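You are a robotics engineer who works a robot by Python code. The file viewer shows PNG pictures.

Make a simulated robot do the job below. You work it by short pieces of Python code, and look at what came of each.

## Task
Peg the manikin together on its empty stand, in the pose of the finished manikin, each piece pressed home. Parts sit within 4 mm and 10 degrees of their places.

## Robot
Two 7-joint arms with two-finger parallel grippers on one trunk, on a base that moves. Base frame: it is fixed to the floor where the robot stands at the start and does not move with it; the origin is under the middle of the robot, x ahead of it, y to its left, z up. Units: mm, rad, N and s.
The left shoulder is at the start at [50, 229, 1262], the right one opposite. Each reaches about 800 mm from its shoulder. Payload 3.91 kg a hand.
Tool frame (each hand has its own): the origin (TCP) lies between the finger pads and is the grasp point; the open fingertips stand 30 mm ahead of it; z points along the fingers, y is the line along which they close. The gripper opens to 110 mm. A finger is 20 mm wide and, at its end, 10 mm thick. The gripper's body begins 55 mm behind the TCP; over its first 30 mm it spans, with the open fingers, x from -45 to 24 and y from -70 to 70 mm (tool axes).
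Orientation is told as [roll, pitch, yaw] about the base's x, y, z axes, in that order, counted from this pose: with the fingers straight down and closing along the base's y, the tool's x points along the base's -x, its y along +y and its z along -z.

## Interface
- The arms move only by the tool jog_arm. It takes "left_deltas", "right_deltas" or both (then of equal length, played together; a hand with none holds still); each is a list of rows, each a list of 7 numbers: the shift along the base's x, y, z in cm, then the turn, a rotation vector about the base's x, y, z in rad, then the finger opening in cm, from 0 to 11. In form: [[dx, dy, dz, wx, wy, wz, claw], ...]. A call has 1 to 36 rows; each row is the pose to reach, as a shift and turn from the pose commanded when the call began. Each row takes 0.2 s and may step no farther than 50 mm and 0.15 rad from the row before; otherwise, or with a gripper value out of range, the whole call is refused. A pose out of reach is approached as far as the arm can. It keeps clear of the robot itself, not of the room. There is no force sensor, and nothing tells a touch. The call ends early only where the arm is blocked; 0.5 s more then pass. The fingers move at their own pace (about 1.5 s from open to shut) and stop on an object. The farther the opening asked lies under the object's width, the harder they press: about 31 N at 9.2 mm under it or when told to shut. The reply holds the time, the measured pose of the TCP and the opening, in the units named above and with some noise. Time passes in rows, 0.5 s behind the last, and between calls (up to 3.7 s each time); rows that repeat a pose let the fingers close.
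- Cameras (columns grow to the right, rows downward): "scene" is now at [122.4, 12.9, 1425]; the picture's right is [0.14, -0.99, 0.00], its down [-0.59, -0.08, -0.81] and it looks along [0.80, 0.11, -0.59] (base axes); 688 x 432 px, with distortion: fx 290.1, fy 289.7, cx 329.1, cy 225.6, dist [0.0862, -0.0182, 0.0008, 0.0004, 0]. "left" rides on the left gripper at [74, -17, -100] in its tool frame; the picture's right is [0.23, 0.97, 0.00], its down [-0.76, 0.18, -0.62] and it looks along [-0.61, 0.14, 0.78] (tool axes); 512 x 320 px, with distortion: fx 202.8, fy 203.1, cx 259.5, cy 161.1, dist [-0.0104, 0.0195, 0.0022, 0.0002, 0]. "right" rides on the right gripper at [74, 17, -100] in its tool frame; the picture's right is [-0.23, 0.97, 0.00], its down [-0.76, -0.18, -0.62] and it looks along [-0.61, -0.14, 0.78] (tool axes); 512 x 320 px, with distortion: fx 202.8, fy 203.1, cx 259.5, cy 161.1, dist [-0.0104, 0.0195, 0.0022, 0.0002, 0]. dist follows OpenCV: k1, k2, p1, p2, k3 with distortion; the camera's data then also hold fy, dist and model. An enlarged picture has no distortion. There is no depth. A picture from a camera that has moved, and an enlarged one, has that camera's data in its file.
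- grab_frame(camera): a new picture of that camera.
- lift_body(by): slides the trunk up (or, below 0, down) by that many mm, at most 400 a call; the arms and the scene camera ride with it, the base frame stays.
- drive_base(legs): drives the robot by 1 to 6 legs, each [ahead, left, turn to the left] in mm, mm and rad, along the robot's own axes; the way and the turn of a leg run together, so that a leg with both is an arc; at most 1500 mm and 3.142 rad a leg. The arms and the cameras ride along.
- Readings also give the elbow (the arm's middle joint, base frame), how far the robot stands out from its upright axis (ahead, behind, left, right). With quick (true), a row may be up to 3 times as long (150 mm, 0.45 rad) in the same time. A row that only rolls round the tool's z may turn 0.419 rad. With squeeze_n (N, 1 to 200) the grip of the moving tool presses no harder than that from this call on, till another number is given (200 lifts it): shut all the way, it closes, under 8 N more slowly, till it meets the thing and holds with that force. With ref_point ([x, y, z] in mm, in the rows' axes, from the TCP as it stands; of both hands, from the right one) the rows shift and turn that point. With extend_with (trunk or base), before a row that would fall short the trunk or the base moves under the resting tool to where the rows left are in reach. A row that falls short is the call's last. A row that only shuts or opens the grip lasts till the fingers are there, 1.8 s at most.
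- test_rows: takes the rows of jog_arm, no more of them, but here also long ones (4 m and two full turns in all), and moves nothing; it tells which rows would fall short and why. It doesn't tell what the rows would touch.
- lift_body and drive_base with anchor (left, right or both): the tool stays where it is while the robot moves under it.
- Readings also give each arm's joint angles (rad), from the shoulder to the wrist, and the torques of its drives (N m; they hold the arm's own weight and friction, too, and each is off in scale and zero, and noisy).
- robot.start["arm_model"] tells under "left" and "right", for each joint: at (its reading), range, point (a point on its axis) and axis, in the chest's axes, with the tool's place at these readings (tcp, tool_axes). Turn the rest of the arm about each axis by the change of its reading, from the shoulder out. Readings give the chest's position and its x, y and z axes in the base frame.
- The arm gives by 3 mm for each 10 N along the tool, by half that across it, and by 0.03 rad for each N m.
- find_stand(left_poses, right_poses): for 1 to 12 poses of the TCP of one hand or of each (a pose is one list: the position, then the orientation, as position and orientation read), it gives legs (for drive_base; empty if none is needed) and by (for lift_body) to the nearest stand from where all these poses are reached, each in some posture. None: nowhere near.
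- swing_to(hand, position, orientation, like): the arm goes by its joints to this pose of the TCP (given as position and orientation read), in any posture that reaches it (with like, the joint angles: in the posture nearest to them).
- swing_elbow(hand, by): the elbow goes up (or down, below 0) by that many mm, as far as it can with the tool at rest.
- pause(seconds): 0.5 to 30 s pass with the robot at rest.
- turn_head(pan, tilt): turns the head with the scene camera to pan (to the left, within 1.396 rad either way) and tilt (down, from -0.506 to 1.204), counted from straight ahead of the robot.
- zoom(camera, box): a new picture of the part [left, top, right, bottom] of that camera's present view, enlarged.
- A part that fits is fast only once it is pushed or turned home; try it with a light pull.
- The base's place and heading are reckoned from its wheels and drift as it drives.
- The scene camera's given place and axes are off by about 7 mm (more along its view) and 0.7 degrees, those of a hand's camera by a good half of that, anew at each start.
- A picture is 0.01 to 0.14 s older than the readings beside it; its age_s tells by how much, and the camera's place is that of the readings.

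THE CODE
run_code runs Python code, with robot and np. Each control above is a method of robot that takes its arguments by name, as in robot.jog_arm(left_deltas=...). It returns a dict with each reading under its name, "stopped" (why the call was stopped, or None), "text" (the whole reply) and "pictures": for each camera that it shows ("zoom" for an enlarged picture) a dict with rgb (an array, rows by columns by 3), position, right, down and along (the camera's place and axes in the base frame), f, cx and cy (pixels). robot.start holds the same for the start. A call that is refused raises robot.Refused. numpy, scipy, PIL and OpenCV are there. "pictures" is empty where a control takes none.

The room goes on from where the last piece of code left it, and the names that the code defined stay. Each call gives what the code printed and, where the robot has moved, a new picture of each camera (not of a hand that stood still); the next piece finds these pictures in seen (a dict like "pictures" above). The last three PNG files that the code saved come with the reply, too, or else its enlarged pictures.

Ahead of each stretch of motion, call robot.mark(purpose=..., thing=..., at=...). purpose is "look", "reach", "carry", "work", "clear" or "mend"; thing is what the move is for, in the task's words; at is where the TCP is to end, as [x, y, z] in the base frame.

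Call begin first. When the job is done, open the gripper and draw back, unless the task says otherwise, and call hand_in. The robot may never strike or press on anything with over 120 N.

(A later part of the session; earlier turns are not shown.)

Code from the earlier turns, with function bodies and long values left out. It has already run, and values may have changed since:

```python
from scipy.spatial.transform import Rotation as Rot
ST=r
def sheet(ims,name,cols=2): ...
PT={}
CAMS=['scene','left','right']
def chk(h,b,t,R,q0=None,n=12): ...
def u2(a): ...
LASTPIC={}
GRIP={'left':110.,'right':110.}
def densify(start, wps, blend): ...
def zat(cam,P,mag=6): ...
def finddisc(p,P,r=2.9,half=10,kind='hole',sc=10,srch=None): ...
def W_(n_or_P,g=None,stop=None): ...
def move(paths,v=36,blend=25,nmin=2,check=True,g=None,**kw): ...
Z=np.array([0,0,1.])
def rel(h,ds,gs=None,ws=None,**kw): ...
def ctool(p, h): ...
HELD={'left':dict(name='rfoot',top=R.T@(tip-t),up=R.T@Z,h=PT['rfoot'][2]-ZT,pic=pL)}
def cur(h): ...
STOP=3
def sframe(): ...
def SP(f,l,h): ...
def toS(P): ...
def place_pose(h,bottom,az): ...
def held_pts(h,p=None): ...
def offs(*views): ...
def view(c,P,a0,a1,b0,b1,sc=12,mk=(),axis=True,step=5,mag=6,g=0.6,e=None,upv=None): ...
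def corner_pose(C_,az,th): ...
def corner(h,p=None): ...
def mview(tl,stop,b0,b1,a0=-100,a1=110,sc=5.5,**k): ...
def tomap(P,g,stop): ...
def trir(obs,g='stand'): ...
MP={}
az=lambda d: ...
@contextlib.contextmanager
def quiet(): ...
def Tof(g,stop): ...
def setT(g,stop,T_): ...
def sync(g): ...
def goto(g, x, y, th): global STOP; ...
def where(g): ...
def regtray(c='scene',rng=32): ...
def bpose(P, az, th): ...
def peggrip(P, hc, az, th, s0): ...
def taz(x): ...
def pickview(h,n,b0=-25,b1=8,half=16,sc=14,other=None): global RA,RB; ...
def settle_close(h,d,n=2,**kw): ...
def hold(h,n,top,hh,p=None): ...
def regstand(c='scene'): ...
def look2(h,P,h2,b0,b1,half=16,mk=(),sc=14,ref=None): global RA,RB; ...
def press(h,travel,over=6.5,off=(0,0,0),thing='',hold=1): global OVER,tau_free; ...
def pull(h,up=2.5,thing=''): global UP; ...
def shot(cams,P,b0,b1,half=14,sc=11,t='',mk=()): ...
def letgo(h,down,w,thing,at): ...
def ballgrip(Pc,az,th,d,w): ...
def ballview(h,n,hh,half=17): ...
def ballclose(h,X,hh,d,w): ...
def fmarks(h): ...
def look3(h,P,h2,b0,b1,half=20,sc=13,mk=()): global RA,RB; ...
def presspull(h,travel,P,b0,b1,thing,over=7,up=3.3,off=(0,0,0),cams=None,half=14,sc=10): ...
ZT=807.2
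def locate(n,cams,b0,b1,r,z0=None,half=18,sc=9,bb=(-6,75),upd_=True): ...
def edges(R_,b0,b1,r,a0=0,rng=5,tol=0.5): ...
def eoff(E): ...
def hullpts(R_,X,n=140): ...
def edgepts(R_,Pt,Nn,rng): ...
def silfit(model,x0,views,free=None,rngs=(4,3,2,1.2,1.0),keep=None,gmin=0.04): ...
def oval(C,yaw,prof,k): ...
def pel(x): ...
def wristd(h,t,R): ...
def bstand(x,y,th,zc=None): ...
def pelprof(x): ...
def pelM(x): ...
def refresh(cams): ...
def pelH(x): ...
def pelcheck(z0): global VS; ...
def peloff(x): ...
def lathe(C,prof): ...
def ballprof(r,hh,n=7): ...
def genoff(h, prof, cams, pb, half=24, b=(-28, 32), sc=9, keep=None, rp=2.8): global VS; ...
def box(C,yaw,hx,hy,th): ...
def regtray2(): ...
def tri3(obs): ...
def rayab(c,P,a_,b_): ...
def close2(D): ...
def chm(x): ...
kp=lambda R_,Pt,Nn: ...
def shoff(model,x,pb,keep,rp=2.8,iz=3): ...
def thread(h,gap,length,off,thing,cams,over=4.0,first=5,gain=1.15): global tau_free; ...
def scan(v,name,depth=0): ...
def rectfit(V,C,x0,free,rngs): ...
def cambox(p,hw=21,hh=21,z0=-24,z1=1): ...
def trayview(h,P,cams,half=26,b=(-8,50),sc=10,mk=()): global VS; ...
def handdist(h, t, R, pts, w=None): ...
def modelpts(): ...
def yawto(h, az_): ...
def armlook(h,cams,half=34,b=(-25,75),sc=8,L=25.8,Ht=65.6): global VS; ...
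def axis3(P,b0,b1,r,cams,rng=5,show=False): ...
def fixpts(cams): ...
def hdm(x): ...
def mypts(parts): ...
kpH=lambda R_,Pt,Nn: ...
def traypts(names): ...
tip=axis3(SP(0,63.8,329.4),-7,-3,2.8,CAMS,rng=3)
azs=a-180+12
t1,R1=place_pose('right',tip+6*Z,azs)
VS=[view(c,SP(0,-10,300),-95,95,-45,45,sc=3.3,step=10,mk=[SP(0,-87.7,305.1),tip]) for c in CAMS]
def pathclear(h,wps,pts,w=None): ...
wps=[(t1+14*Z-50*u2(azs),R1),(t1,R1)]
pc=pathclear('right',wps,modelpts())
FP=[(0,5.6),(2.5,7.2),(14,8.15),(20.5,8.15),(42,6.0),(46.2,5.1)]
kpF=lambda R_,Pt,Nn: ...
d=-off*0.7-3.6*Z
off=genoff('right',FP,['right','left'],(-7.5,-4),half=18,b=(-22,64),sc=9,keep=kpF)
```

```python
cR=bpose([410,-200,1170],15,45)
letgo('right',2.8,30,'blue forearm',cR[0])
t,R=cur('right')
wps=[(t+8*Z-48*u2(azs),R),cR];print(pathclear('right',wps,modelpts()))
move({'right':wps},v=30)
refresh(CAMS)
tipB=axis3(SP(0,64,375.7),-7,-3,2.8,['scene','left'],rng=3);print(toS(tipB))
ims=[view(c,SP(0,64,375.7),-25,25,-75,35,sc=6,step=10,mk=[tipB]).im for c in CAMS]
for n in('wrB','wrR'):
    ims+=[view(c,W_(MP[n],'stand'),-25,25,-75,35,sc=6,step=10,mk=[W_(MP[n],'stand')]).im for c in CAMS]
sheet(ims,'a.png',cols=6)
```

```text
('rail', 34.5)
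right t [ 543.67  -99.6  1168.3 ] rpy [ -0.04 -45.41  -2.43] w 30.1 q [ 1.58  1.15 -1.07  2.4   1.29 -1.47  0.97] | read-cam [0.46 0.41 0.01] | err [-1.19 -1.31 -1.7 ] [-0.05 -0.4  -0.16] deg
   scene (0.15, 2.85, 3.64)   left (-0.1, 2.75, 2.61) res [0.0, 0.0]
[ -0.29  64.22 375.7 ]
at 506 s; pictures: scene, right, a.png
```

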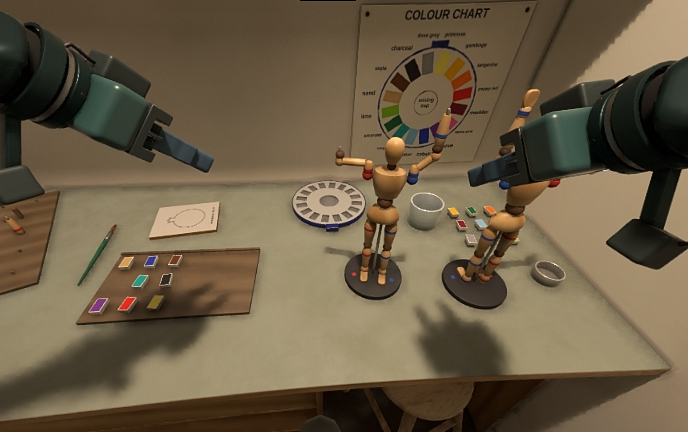

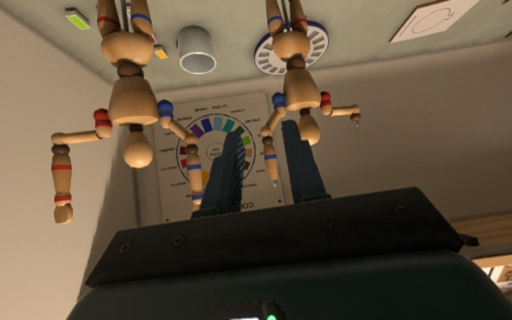

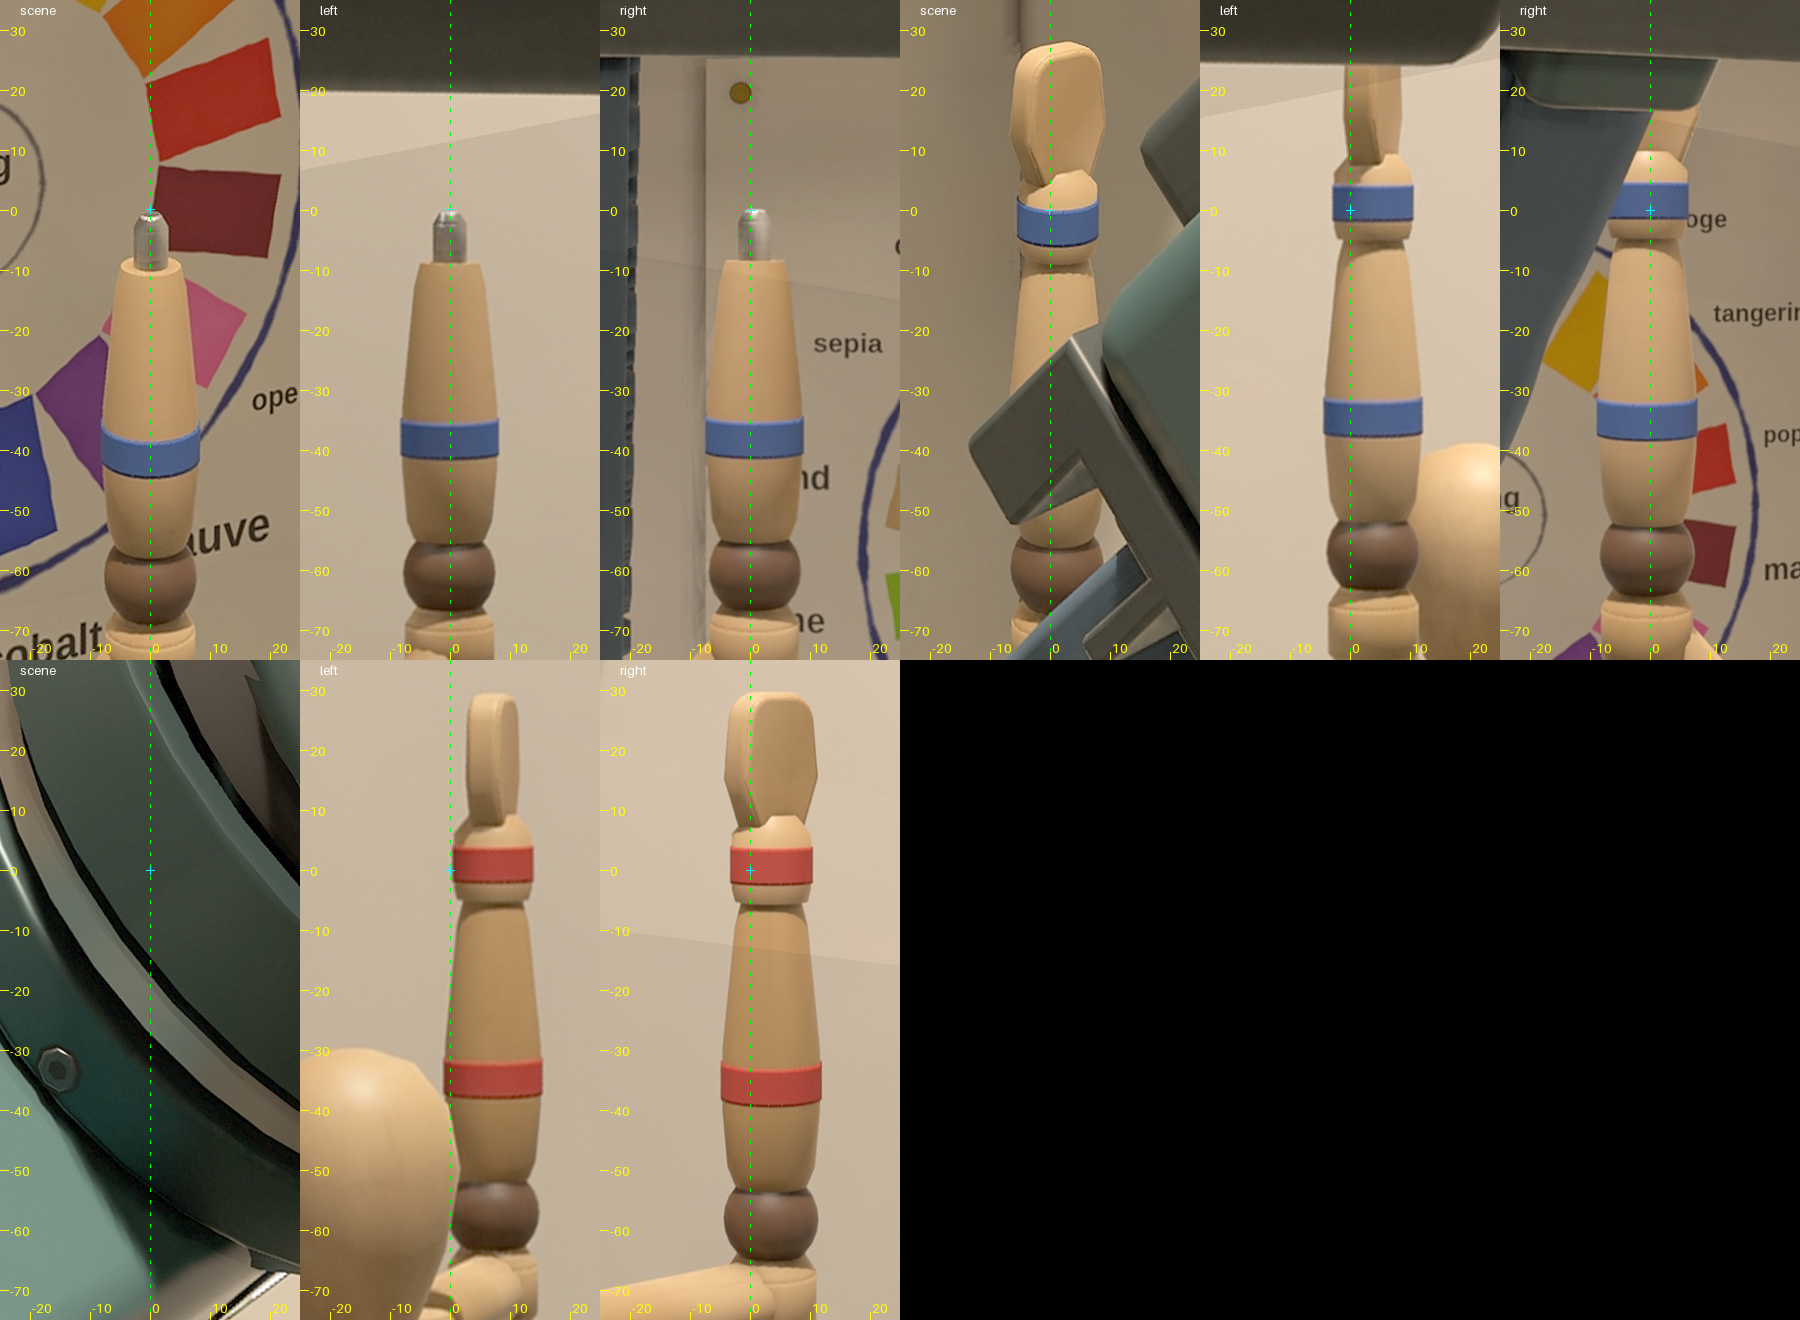

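```python
pr_=[]
for n,k in(('m_red','red'),('m_blue','blue')):
    P=W_(PT[n],'stand');X,s,im=finddisc(zat('scene',P),P,r=5.05,half=16,kind=k);print(n,tomap(X,'stand',STOP)-PT[n],s)
robot.mark(purpose='reach',thing='red forearm and blue hand on the tray',at=W_('rfore').tolist())
goto('tray',410,940,-0.04)
regtray2()
Pf=W_('rfore')*[1,1,0]+ZT*Z;Ph=W_('bhand')*[1,1,0]+ZT*Z
VS=[view(c,Pf,-16,16,-8,62,sc=8,step=10,mk=[W_('rfore')]) for c in CAMS]+[view('scene',Ph,-16,16,-8,62,sc=8,step=10,mk=[W_('bhand')])]
sheet([V.im for V in VS]+[view('scene',Ph+33*Z,-16,16,-40,16,sc=9,e=[0,-1,0],upv=[1,0,0]).im],'a.png',cols=5)
```

```text
m_red [-7.    2.05 -0.  ] 0.4199659
m_blue [-5.02  2.37 -0.  ] 0.7847275
base [436.9, 912.2, -0.238] dt 6.600000000000023
(np.float64(0.07701669157498606), [27, -30, -2])
rect [ 29.7  -27.97   8.94 190.14 179.48] mad 0.11
drift [  55.63 -181.44] -13.740246286259206
robot in map [382.05 939.82   0.  ]
at 513 s; pictures: scene, right, left, a.png
```

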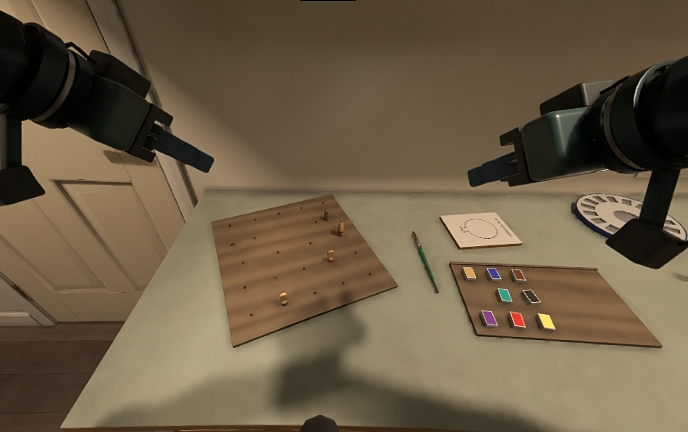

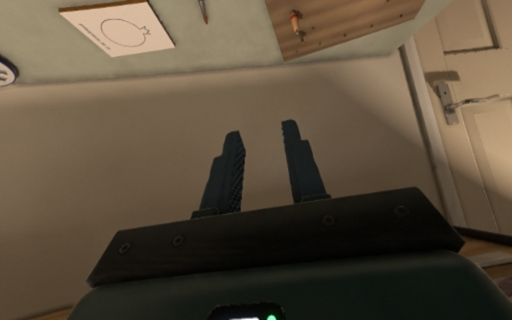

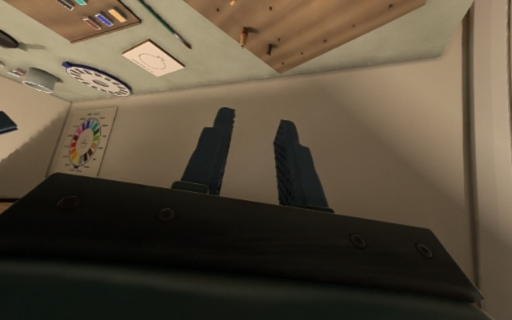

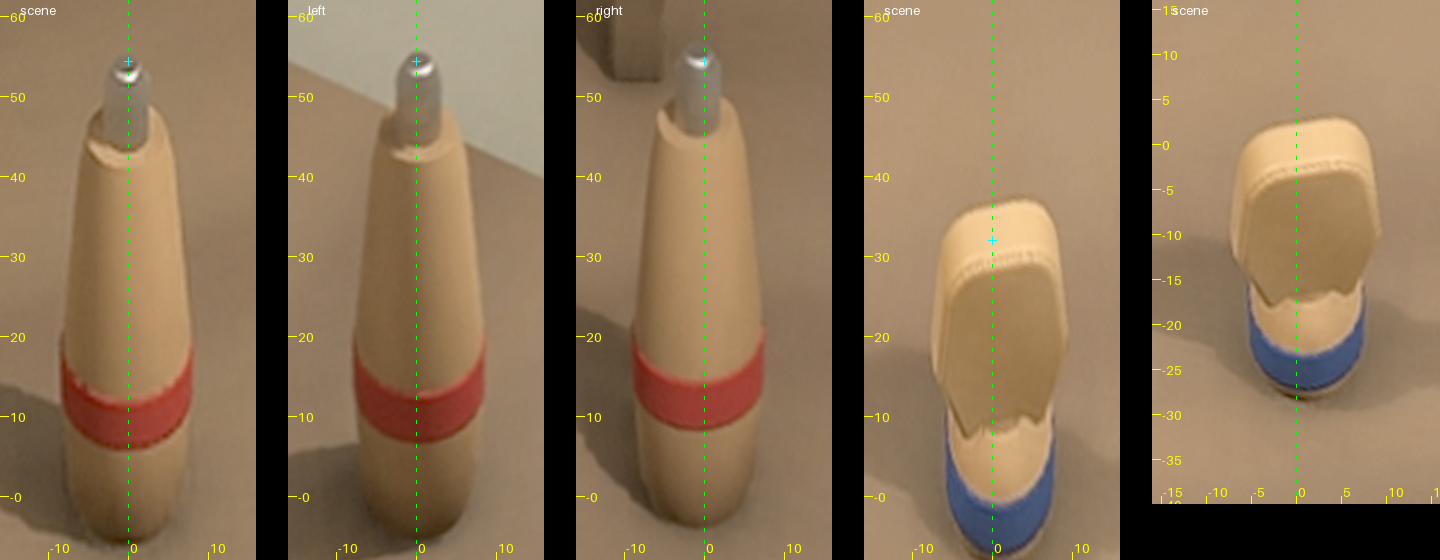

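```python
PT['bhand'][:2]=[858.0,1026.1];PT['bhand'][2]=ZT+34.8;Ph=W_('bhand')*[1,1,0]+ZT*Z
Q={h:np.array(ST[h+'_joint angles']) for h in('left','right')};b=(*ST['robot x, y, heading'],ST['chest position'][2])
azF=taz(-35);tF,RF=ballgrip(Pf+19*Z,azF,45,8,8.5);chk('left',b,tF,RF)
azH=taz(22.7);tH,RH=ballgrip(Ph+21*Z,azH,45,8,8.5);chk('right',b,tH,RH)
wps=[(tF+75*Z-45*u2(azF),RF,30),(tF+4.5*Z,RF,30)]
pc=pathclear('left',wps,traypts([('bhand',35),('rhand',35)]));print(pc);assert pc[1]>8
robot.mark(purpose='reach',thing='red forearm',at=tF.tolist())
move({'left':wps},v=38)
trayview('left',Pf,['left','right'],half=24,b=(-8,60),mk=[W_('rfore')])
print(edges(VS[0],24,40,6.8,rng=4,tol=1),edges(VS[0],47.5,51,2.8,rng=4))
```

```text
left err 0.0 0.000 q [ 1.03  0.   -1.15  0.72  0.87 -0.63  0.06] margin 0.41 sh-wr 585 elbow [ 799. 1043. 1034.] wrist [997. 824. 977.]
right err 0.0 0.000 q [ 0.75  0.17 -1.36  1.67  0.11 -1.24  1.06] margin 0.57 sh-wr 438 elbow [632. 594. 964.] wrist [772. 860. 979.]
('rail', 29.8)
left t [1087.3   723.95  847.14] rpy [  0.15 -44.91 -48.79] w 29.4 q [ 1.06  0.02 -1.22  0.73  0.91 -0.62  0.1 ] | read-cam [-1.01 -0.9  -0.08] | err [1.9  0.98 0.03] [ 0.14 -0.02  0.06] deg
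point in tool [18.14 -2.17 38.3 ] corner rel. point [ 1.55  1.49 11.63]
(-0.45, 7.5, 4.28) (-0.5, 2.85, 1.84)
at 517 s; pictures: scene, left, a.png
```

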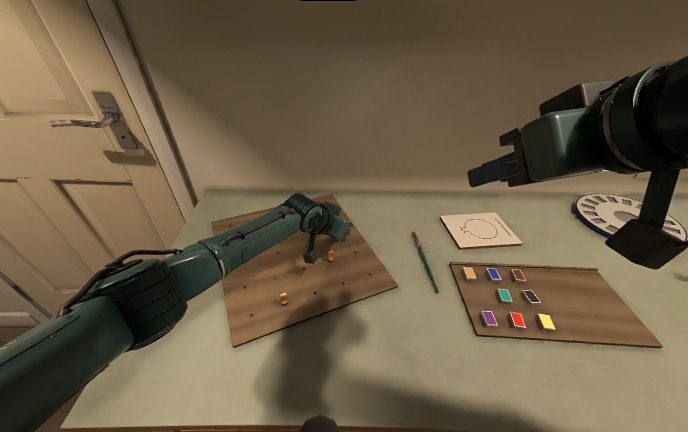

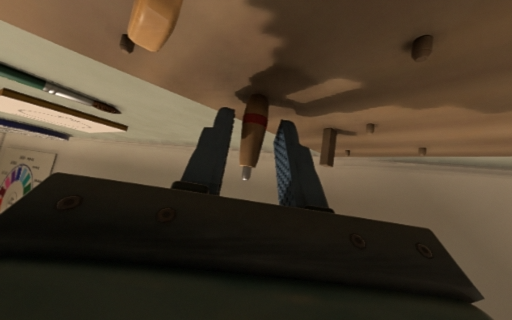

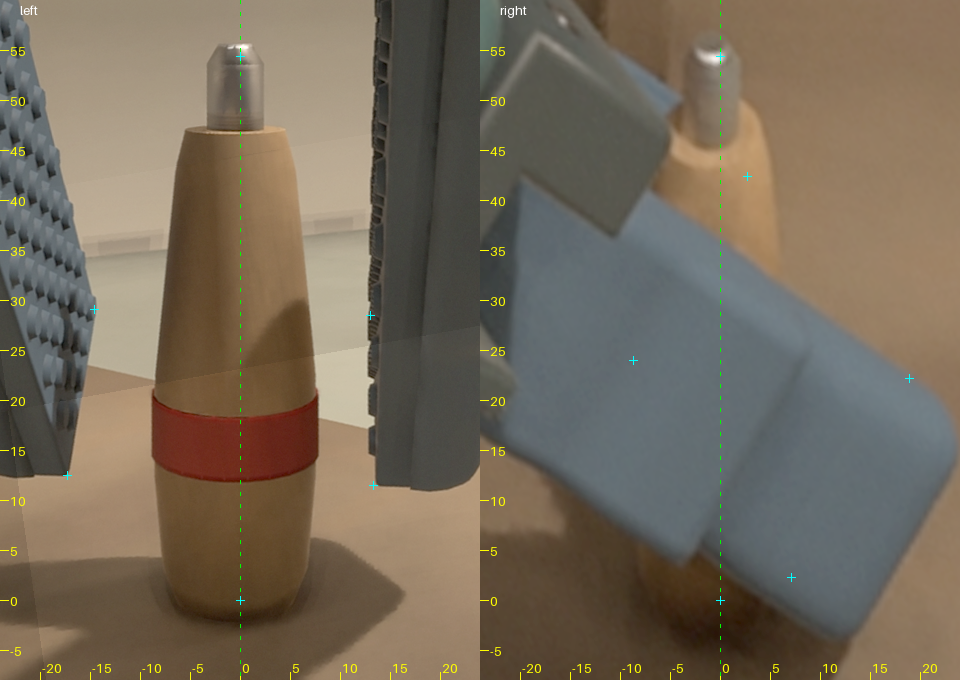

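```python
t,R=ctool(LASTPIC['left'],'left')
close2({'left':R@[0,-1.4,0]-4.2*Z-0.5*u2(azF)})
trayview('left',Pf,['left','right'],half=24,b=(-8,60),mk=[W_('rfore')])
print(edges(VS[0],1,8,7,rng=4,tol=1),edges(VS[0],47.5,51,2.8,rng=4))
```

```text
left t [1086.17  722.65  841.86] rpy [  0.24 -44.86 -48.78] w 14.2 q [ 1.05  0.01 -1.22  0.73  0.9  -0.62  0.11] | read-cam [-0.95 -0.9   0.28]
point in tool [14.55 -0.51 34.41] corner rel. point [0.44 0.24 6.34]
(-0.25, 7.35, 2.66) (1.7, 3.05, 2.69)
at 518 s; pictures: scene, left, a.png
```

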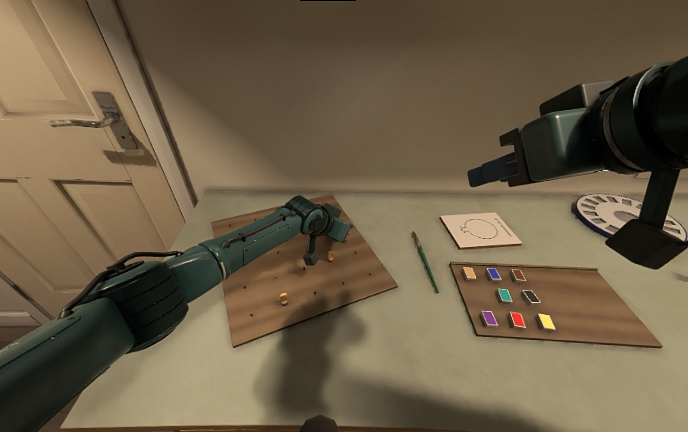

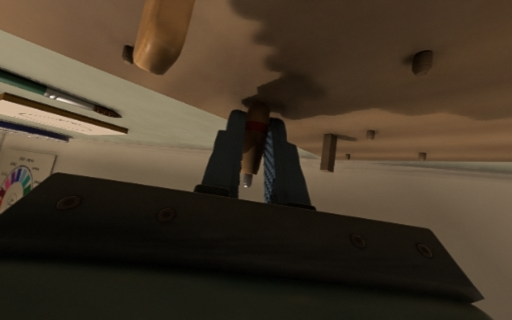

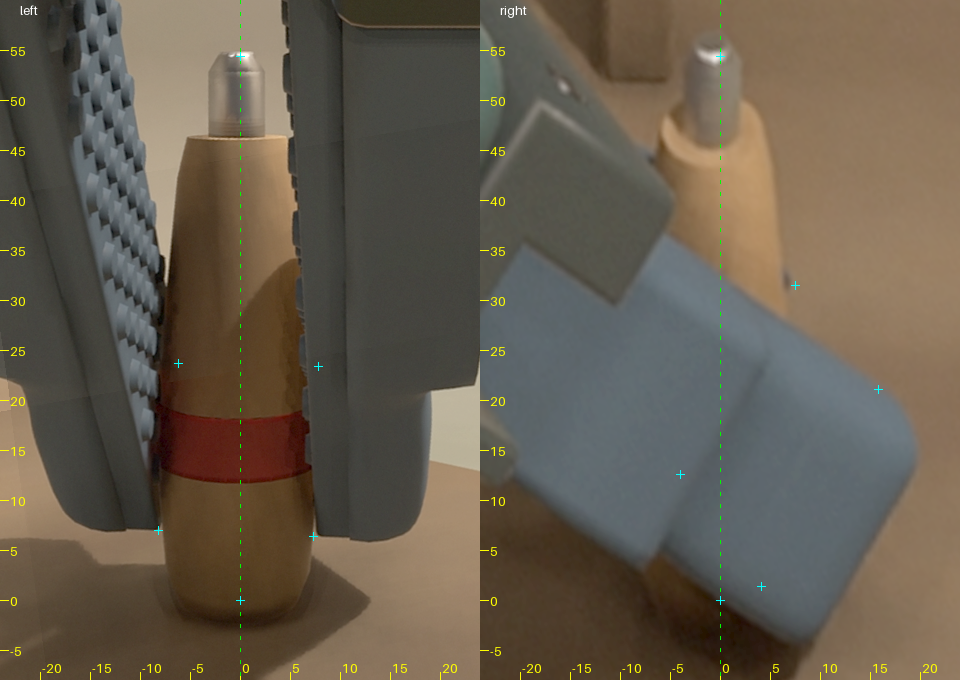

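```python
hold('left','rfore',Pf+54.6*Z,54.5);HELD['left']['top'][1]=0
cL=bpose([440,190,1190],-28,45);tl,Rl=cur('left')
robot.mark(purpose='reach',thing='blue hand (red forearm lifted in the other hand)',at=tH.tolist())
move({'left':[(tl+80*Z,Rl),cL],'right':[(tH+140*Z-55*u2(azH)+120*u2(azH-90),RH,30),(tH+55*Z-30*u2(azH),RH,30),(tH+4.5*Z,RH,30)]},v=34)
trayview('right',Ph,['right','scene'],half=24,b=(-8,45),sc=14,mk=[W_('bhand')])
print(edges(VS[0],2.5,6,6.7,rng=4),edges(VS[0],20,27,7.9,rng=4))
```

```text
held rfore [-23.96  -0.35  -4.29] [-0.71  0.   -0.71]
left t [ 908.93  993.6  1190.94] rpy [ -0.35 -45.22 -41.33] w 14.2 q [ 1.37  1.04 -0.79  2.23  1.38 -1.49  0.64] | read-cam [-1.26  0.21 -0.49] | err [-0.2  -0.46  0.94] [-0.33 -0.   -0.06] deg
right t [903.93 879.24 847.95] rpy [ -0.06 -44.9    8.96] w 30.1 q [ 1.01  0.2  -1.64  1.69  0.24 -1.2   1.33] | read-cam [-0.46  0.52 -0.7 ] | err [-1.26 -1.43 -1.16] [-0.06  0.09 -0.05] deg
point in tool [17.31  1.26 40.28] corner rel. point [-1.86 -1.56 12.44]
(-0.45, 6.7, 3.47) (-0.35, 8.2, 3.78)
at 523 s; pictures: scene, right, left, a.png
```

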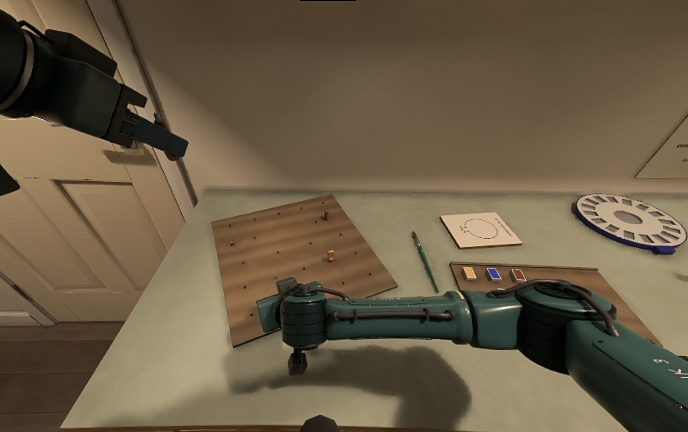

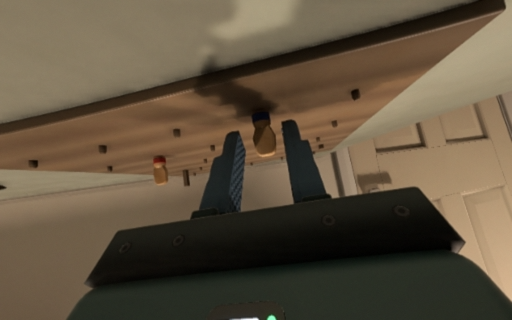

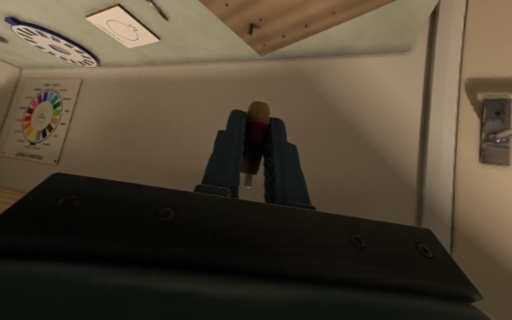

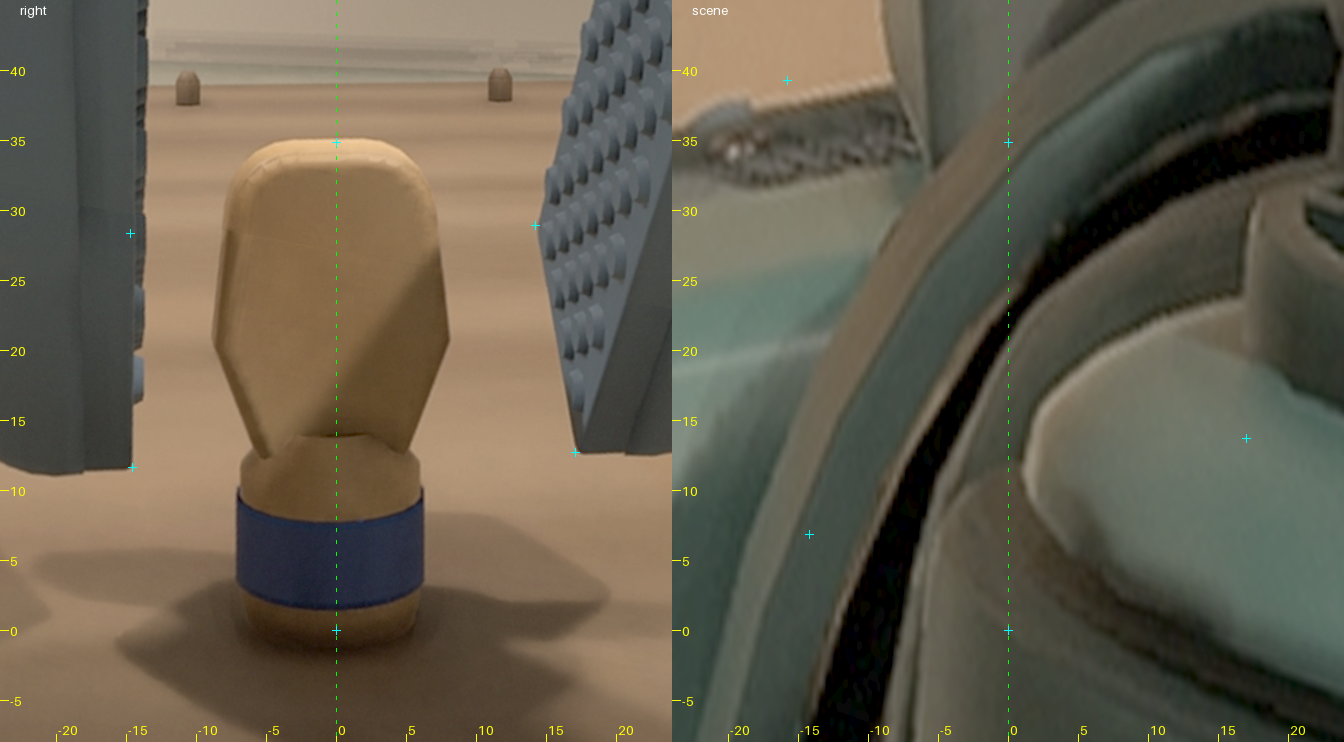

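```python
t,R=ctool(LASTPIC['right'],'right')
close2({'right':R@[0,1.3,0]-3.3*Z+0.3*u2(azH)})
trayview('right',Ph,['right'],half=24,b=(-8,45),sc=14,mk=[W_('bhand')])
print(edges(VS[0],2.5,6,6.7,rng=4),edges(VS[0],30,32,6.8,rng=3))
```

```text
right t [904.59 881.52 845.38] rpy [ -0.11 -44.91   8.94] w 15.5 q [ 1.01  0.19 -1.64  1.68  0.24 -1.2   1.33] | read-cam [-1.38  0.95 -1.16]
point in tool [16.21 -0.86 37.75] corner rel. point [-1.2   0.7   9.87]
(-0.15, 6.7, 3.79) (-0.45, 6.5, 3.25)
at 524 s; pictures: scene, right, a.png
```

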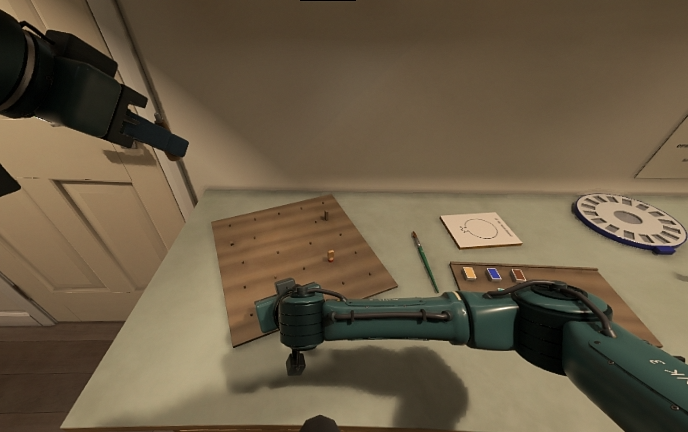

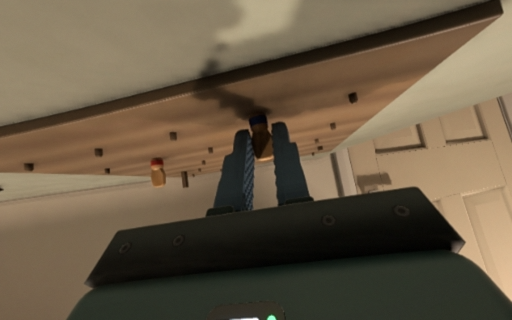

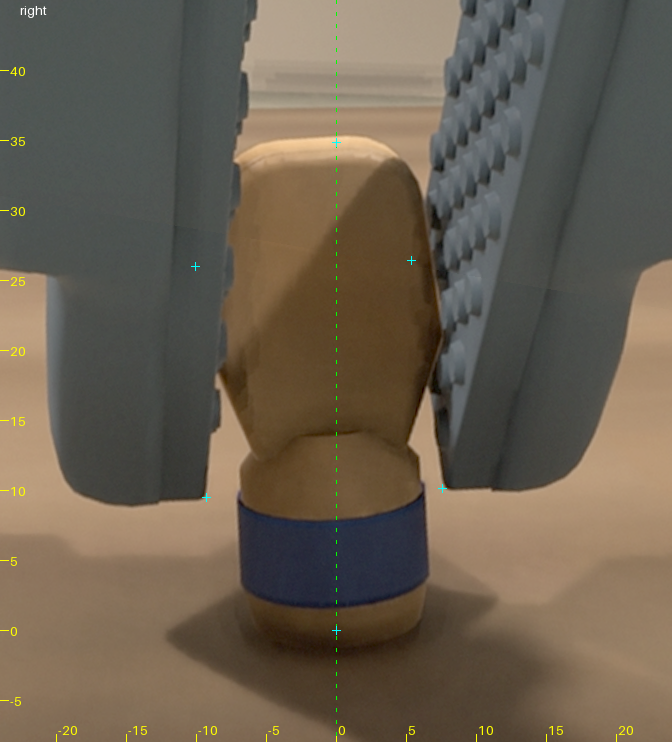

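```python
hold('right','bhand',W_('bhand'),34.8);HELD['right']['top'][1]=0
t,R=ctool(LASTPIC['right'],'right');HELD['right']['dir']=R.T@u2(taz(22.7))
robot.mark(purpose='carry',thing='red forearm and blue hand to the stand',at=SP(0,-88,330).tolist())
cR=bpose([420,-240,1190],5,45);tr,Rr_=cur('right')
move({'right':[(tr+70*Z,Rr_),cR]},v=38)
goto('stand',330,210,-0.06)
regstand()
o,a=sframe();refresh(CAMS)
tp,bt=held_pts('right')
V=view('right',bt,-20,20,-8,42,sc=14,mk=[tp,bt]);print(edges(V,2.5,6,6.7,rng=4),edges(V,30,32,6.8,rng=3))
V2=view('scene',bt,-20,20,-8,42,sc=14,mk=[tp,bt])
V3=view('left',bt,-20,20,-8,42,sc=14,mk=[tp,bt])
sheet([V.im,V2.im,V3.im],'a.png',cols=3)
```

```text
held bhand [-8.36 -0.91 13.11] [-0.71 -0.   -0.71]
right t [ 789.28  580.1  1189.59] rpy [  0.41 -45.14  -8.81] w 15.5 q [ 1.5   1.14 -0.91  2.34  1.28 -1.63  1.01] | read-cam [0.85 0.4  1.02] | err [ 0.13 -0.55 -0.41] [ 0.26 -0.18  0.  ] deg
base [201.2, 213.4, -0.332] dt 6.800000000000068
drift [-181.17 -119.96] -13.630820459192849
dot gap 83.9988146278557 robot in map [331.81 211.72  -0.09]
(0.85, 6.75, 3.2) (0.95, 6.65, 2.19)
at 535 s; pictures: scene, right, left, a.png
```

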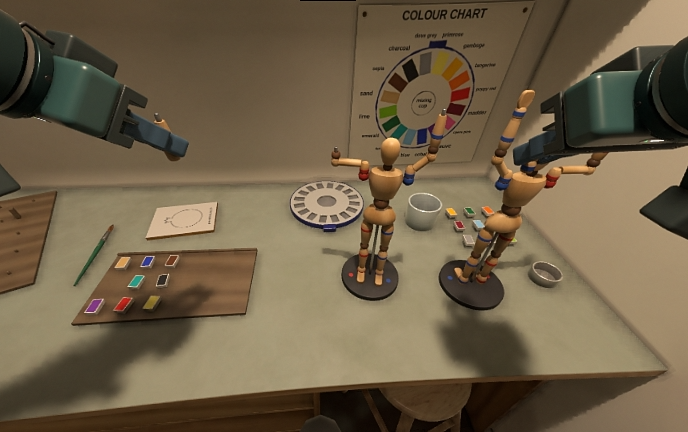

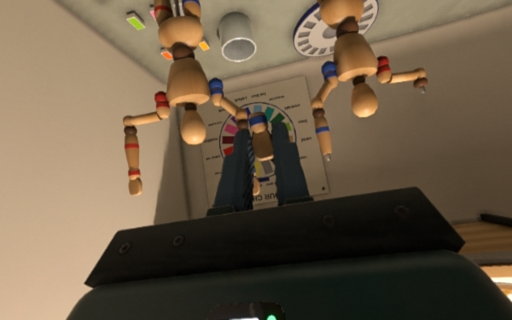

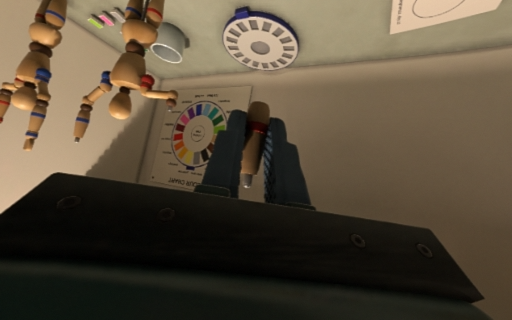

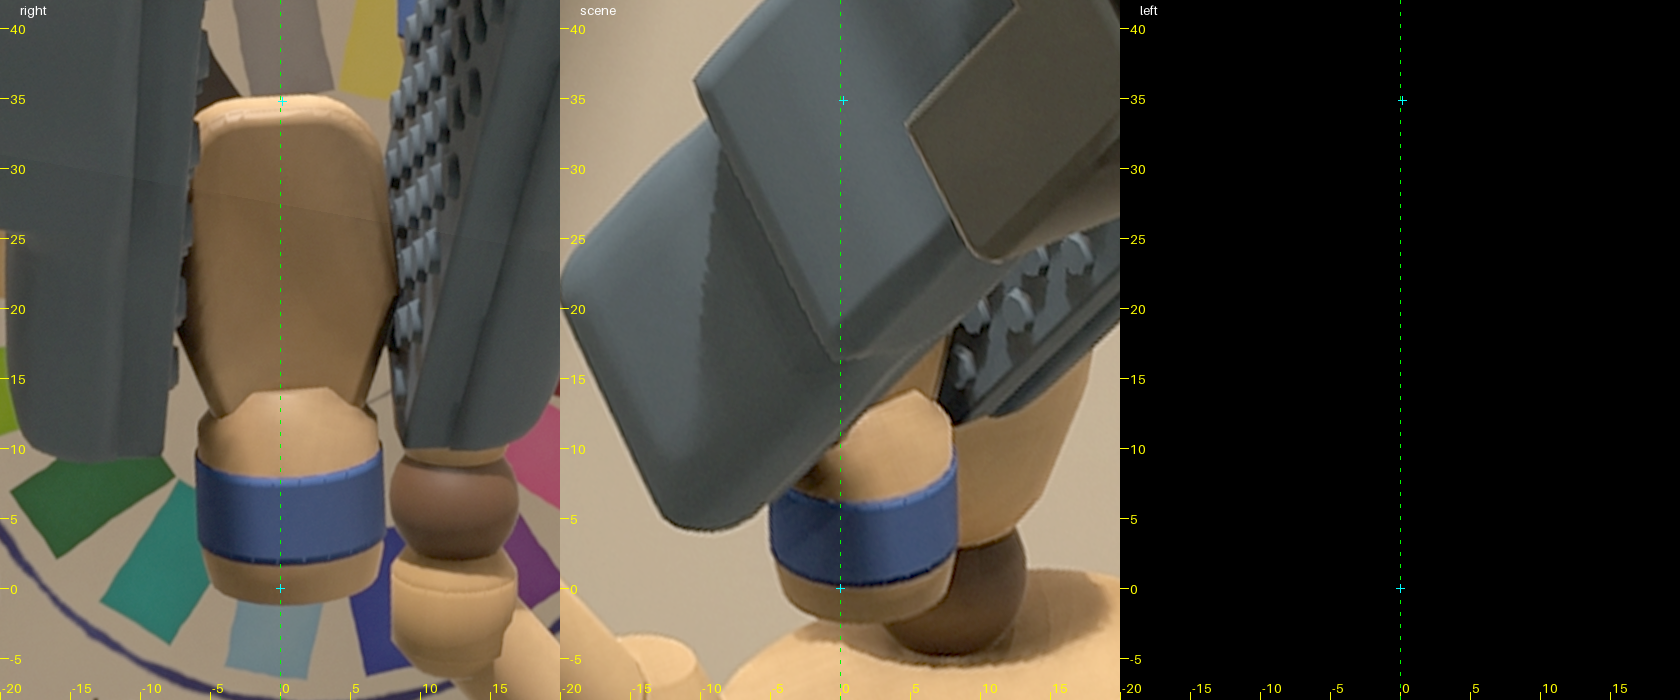

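```python
HELD['right']['top'][1]=0.45;u_=HELD['right']['up']+[0,0.042,0];HELD['right']['up']=u_/np.linalg.norm(u_)
tip=axis3(SP(0,-87.5,305.1),-7,-3.5,2.8,CAMS,rng=3);print(toS(tip))
azs=a-180-35
t1,R1=place_pose('left',tip+6*Z,azs);print(handdist('left',t1-14*Z,R1,mypts(['barm','head','bfore']),30))
robot.mark(purpose='carry',thing='red forearm onto the red elbow peg',at=(t1-14*Z).tolist())
move({'left':[(t1+14*Z-35*u2(azs),R1),(t1,R1)]},v=24)
off=genoff('left',FP,['left','right','scene'],(-7.5,-4),half=18,b=(-22,64),sc=9,keep=kpF)
```

```text
scene (-0.2, 2.8, 0.84)   left (-1.0, 2.85, 1.06)   right (0.35, 2.75, 1.14) res [-0.1, 0.07, 0.07]
[ -0.97 -87.95 305.1 ]
('finger-', 38.7)
left t [ 728.91   27.22 1155.55] rpy [  0.38 -44.65 -64.5 ] w 14.2 q [ 1.42  0.37 -1.03  1.61  1.16 -1.32  0.35] | read-cam [-1.02 -1.04 -1.1 ] | err [ 0.88 -0.85 -1.1 ] [0.24 0.   0.24] deg
held bottom rel tip [ 0.94 -0.68  4.84]
left part -0.47 z 4.9 peg (-0.8, 2.9, 2.31)
right part 0.69 z 4.6 peg (-0.05, 2.7, 1.25)
scene part 1.32 z 3.5 peg (0.6, 2.95, 1.49)
off [ 0.07 -0.77  0.  ] [0.01, 0.01, -0.02]
at 538 s; pictures: scene, left, a.png
```

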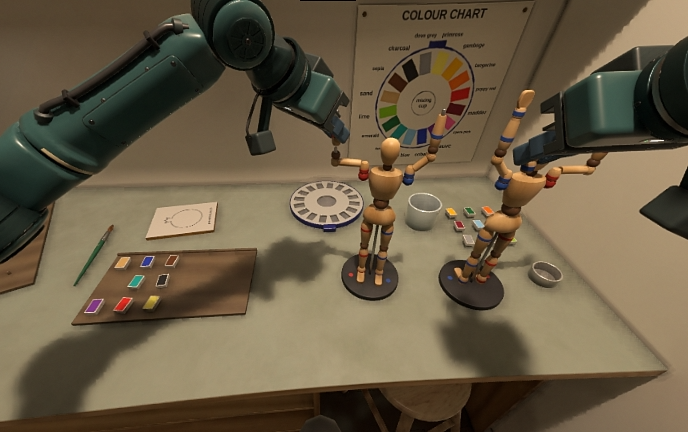

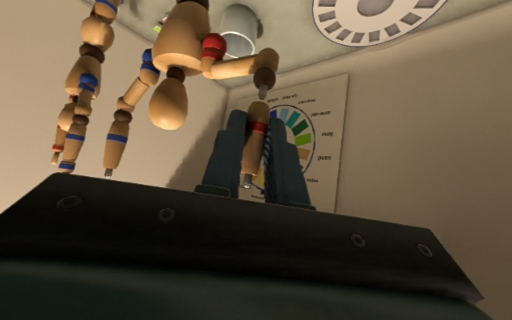

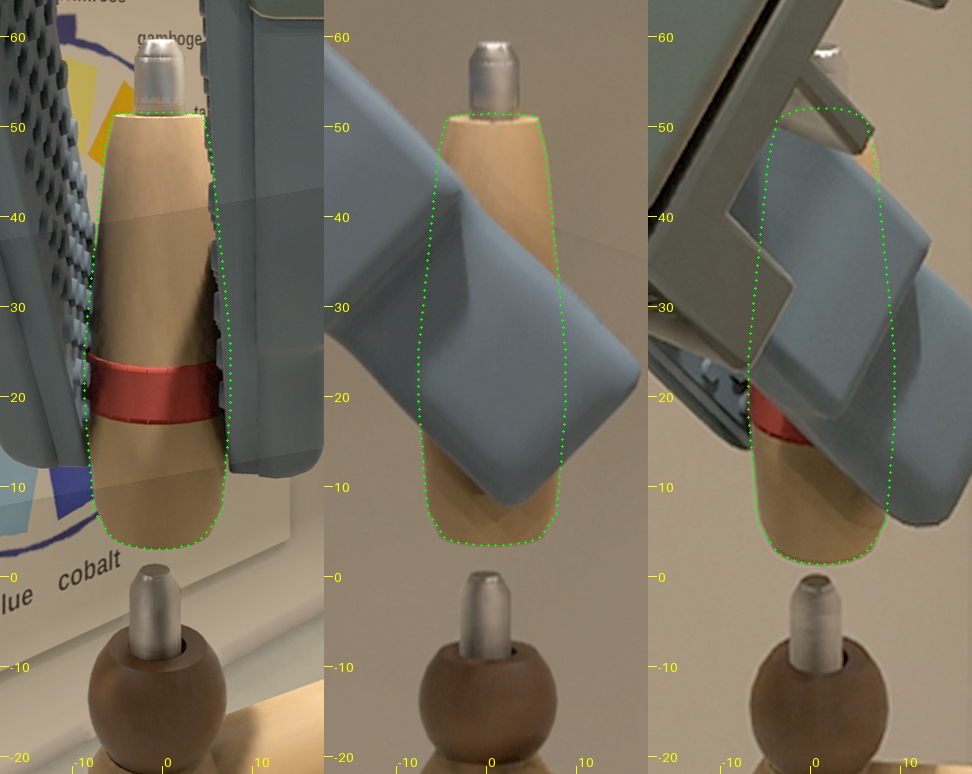

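```python
d=np.array([0.15,0.45,-2.9])
rel('left',[d*.6,d,d])
off=genoff('left',FP,['left','right','scene'],(-7.5,-4),half=18,b=(-22,64),sc=9,keep=kpF)
```

```text
held bottom rel tip [ 0.19 -0.48  2.94]
left part 0.02 z 3.1 peg (0.25, 2.9, 2.2)
right part 0.71 z 2.9 peg (0.15, 2.7, 1.35)
scene part 0.94 z 2.2 peg (0.7, 2.95, 1.91)
off [ 0.51 -0.43  0.  ] [0.01, 0.01, -0.02]
at 539 s; pictures: scene, a.png
```

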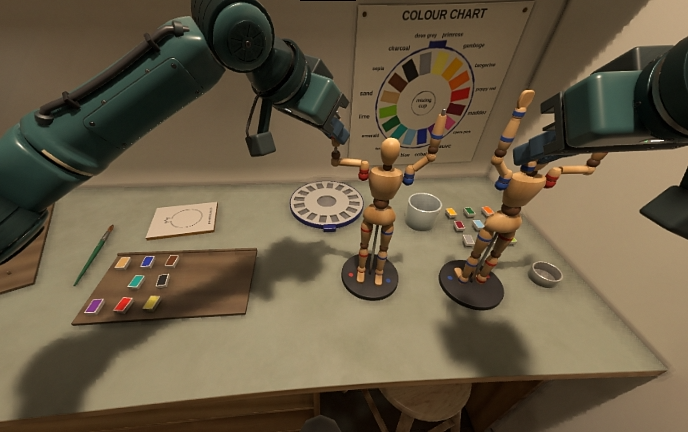

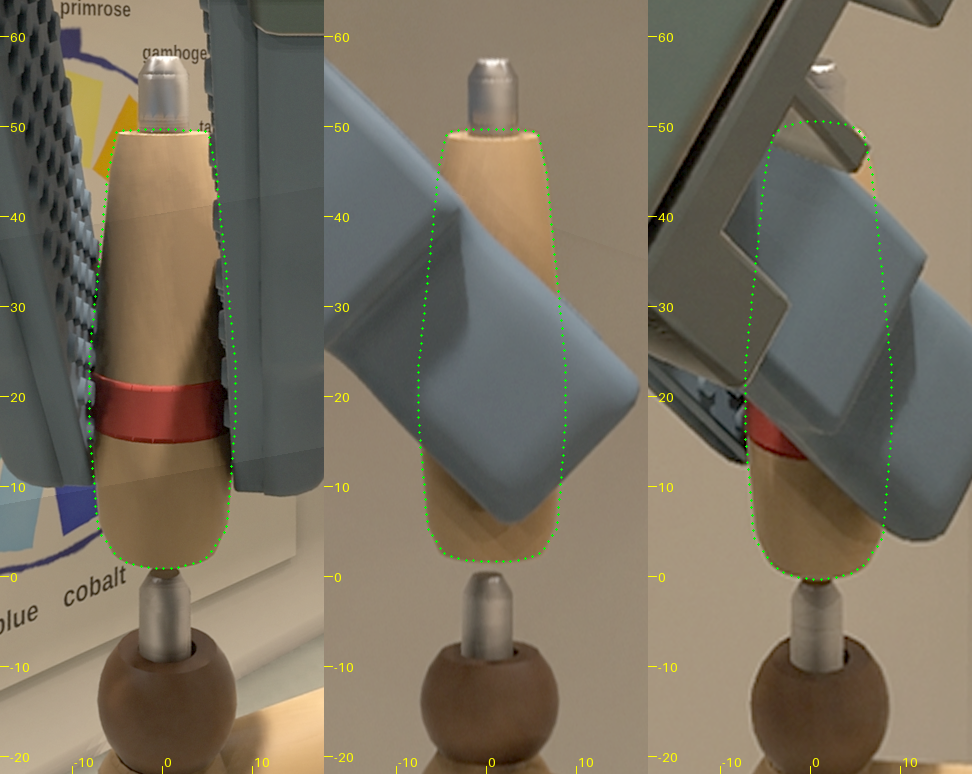

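```python
presspull('left',11.0,tip,-26,50,'red forearm',over=5.5,up=2.6,off=off*0.7,cams=['right','left'],half=20,sc=9)
```

```text
pressed F [0.48 0.25 8.15]
pressed left held top, bottom in stand frame [ -1.06 -88.22 351.17] [ -1.24 -88.06 296.67]
pressed right held top, bottom in stand frame [ 91.59 154.08 375.34] [ 91.04 155.26 340.56]
pulled F [ 1.45 -4.23 -4.67]
pulled left held top, bottom in stand frame [ -2.99 -87.12 351.82] [ -2.71 -87.37 297.32]
pulled right held top, bottom in stand frame [ 90.8  154.77 374.52] [ 90.27 155.97 339.75]
at 542 s; pictures: scene, left, a.png
```

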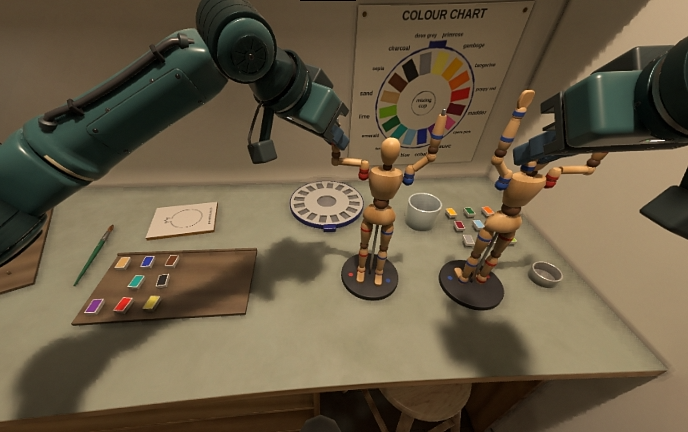

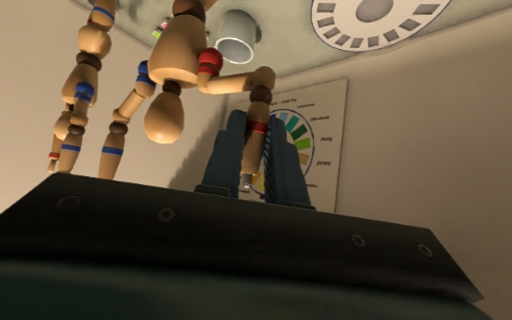

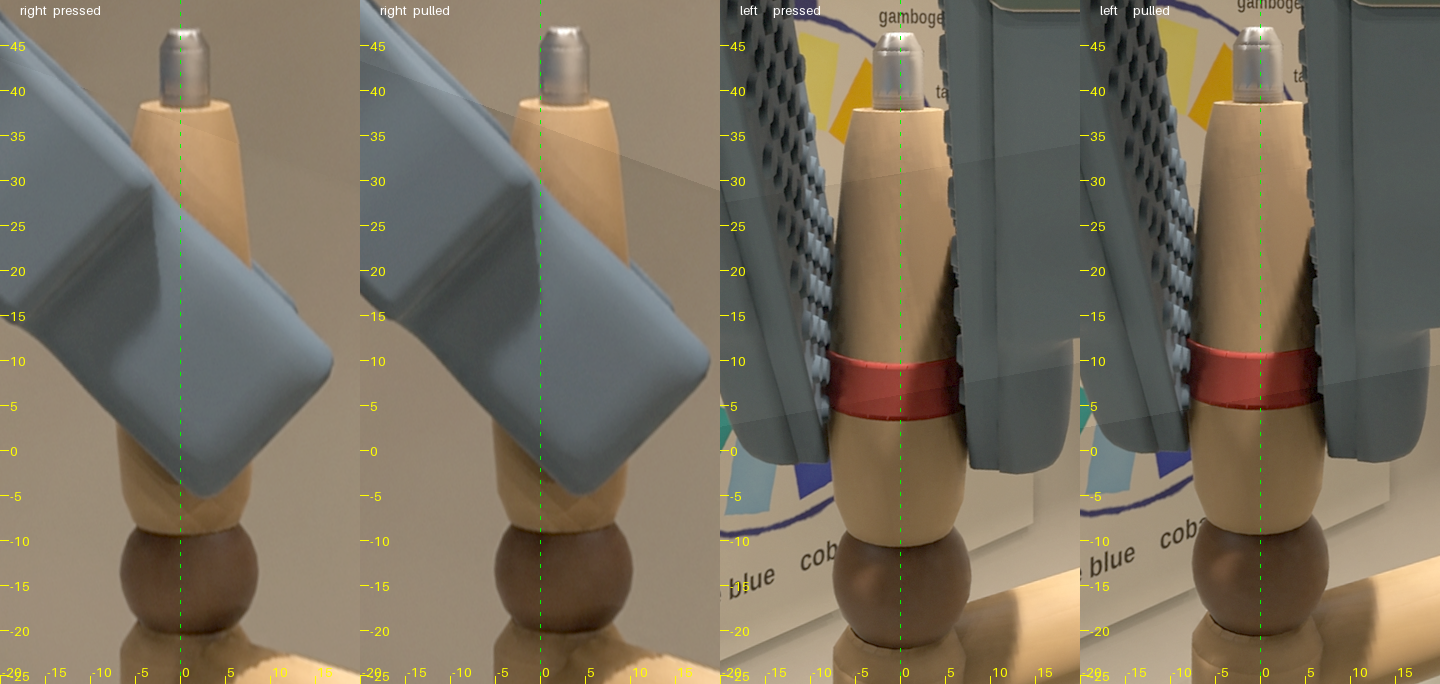

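```python
cL=bpose([440,170,1205],-35,45)
letgo('left',3.2,30,'red forearm',cL[0])
t,R=cur('left')
move({'left':[(t+10*Z-48*u2(azs),R),cL]},v=30)
refresh(CAMS)
tip=axis3(SP(0,64,375.7),-7,-3.5,2.8,CAMS,rng=3);print(toS(tip))
print('red wrist',toS(axis3(SP(0,-87.5,351.4),-7,-3.5,2.8,CAMS,rng=3)))
azs=yawto('right',a-180);print(azs-(a-180))
t1,R1=place_pose('right',tip+6*Z,azs)
wps=[(t1+14*Z-45*u2(azs),R1),(t1,R1)];pc=pathclear('right',wps,modelpts());print(pc,handdist('right',t1-14*Z,R1,modelpts(),30));assert pc[1]>20
robot.mark(purpose='carry',thing='blue hand onto the blue wrist peg',at=(t1-14*Z).tolist())
move({'right':wps},v=20)
WP=[(0,5.7),(2.5,6.7),(9.3,6.7)]
kpW=lambda R_,Pt,Nn:Nn[:,1]<0.3
off=genoff('right',WP,['right','left','scene'],(-7.5,-4),half=18,b=(-22,46),sc=11,keep=kpW)
```

```text
left t [ 673.4   233.31 1204.59] rpy [  0.24 -45.19 -54.32] w 30.3 q [ 1.4   0.97 -0.78  2.17  1.44 -1.49  0.53] | read-cam [-0.4  -2.01  1.63] | err [ 0.82  2.6  -0.41] [-0.05 -0.25 -0.12] deg
   scene (-0.1, 2.95, 2.32)   left (-1.4, 2.75, 2.66)   right (-0.0, 2.5, 0.6) res [-0.41, 0.25, 0.28]
[ -1.23  63.71 375.7 ]
   scene (0.1, 2.75, 0.76)   left (-2.1, 2.85, 0.87)   right (2.5, 2.6, 0.79) res [0.16, -0.1, -0.11]
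red wrist [ -3.4  -87.75 351.4 ]
359.90326399896907
('finger-', 59.1) ('finger-', 56.3)
right t [ 648.24 -108.07 1229.51] rpy [  3.02 -44.77 -31.41] w 15.5 q [ 1.81  0.66 -1.28  1.85  1.11 -1.72  1.26] | read-cam [ 2.12 -0.27 -0.03] | err [ 2.14  1.67 -1.34] [-0.11  0.18  0.29] deg
held bottom rel tip [2.06 1.66 4.63]
right part -2.68 z 5.5 peg (-0.15, 2.85, 2.28)
left part -2.53 z 4.8 peg (0.3, 2.75, 2.61)
scene part -2.26 z 4.3 peg (0.45, 2.95, 2.57)
off [2.69 1.2  0.  ] [-0.04, -0.0, 0.05]
at 548 s; pictures: scene, right, left, a.png
```

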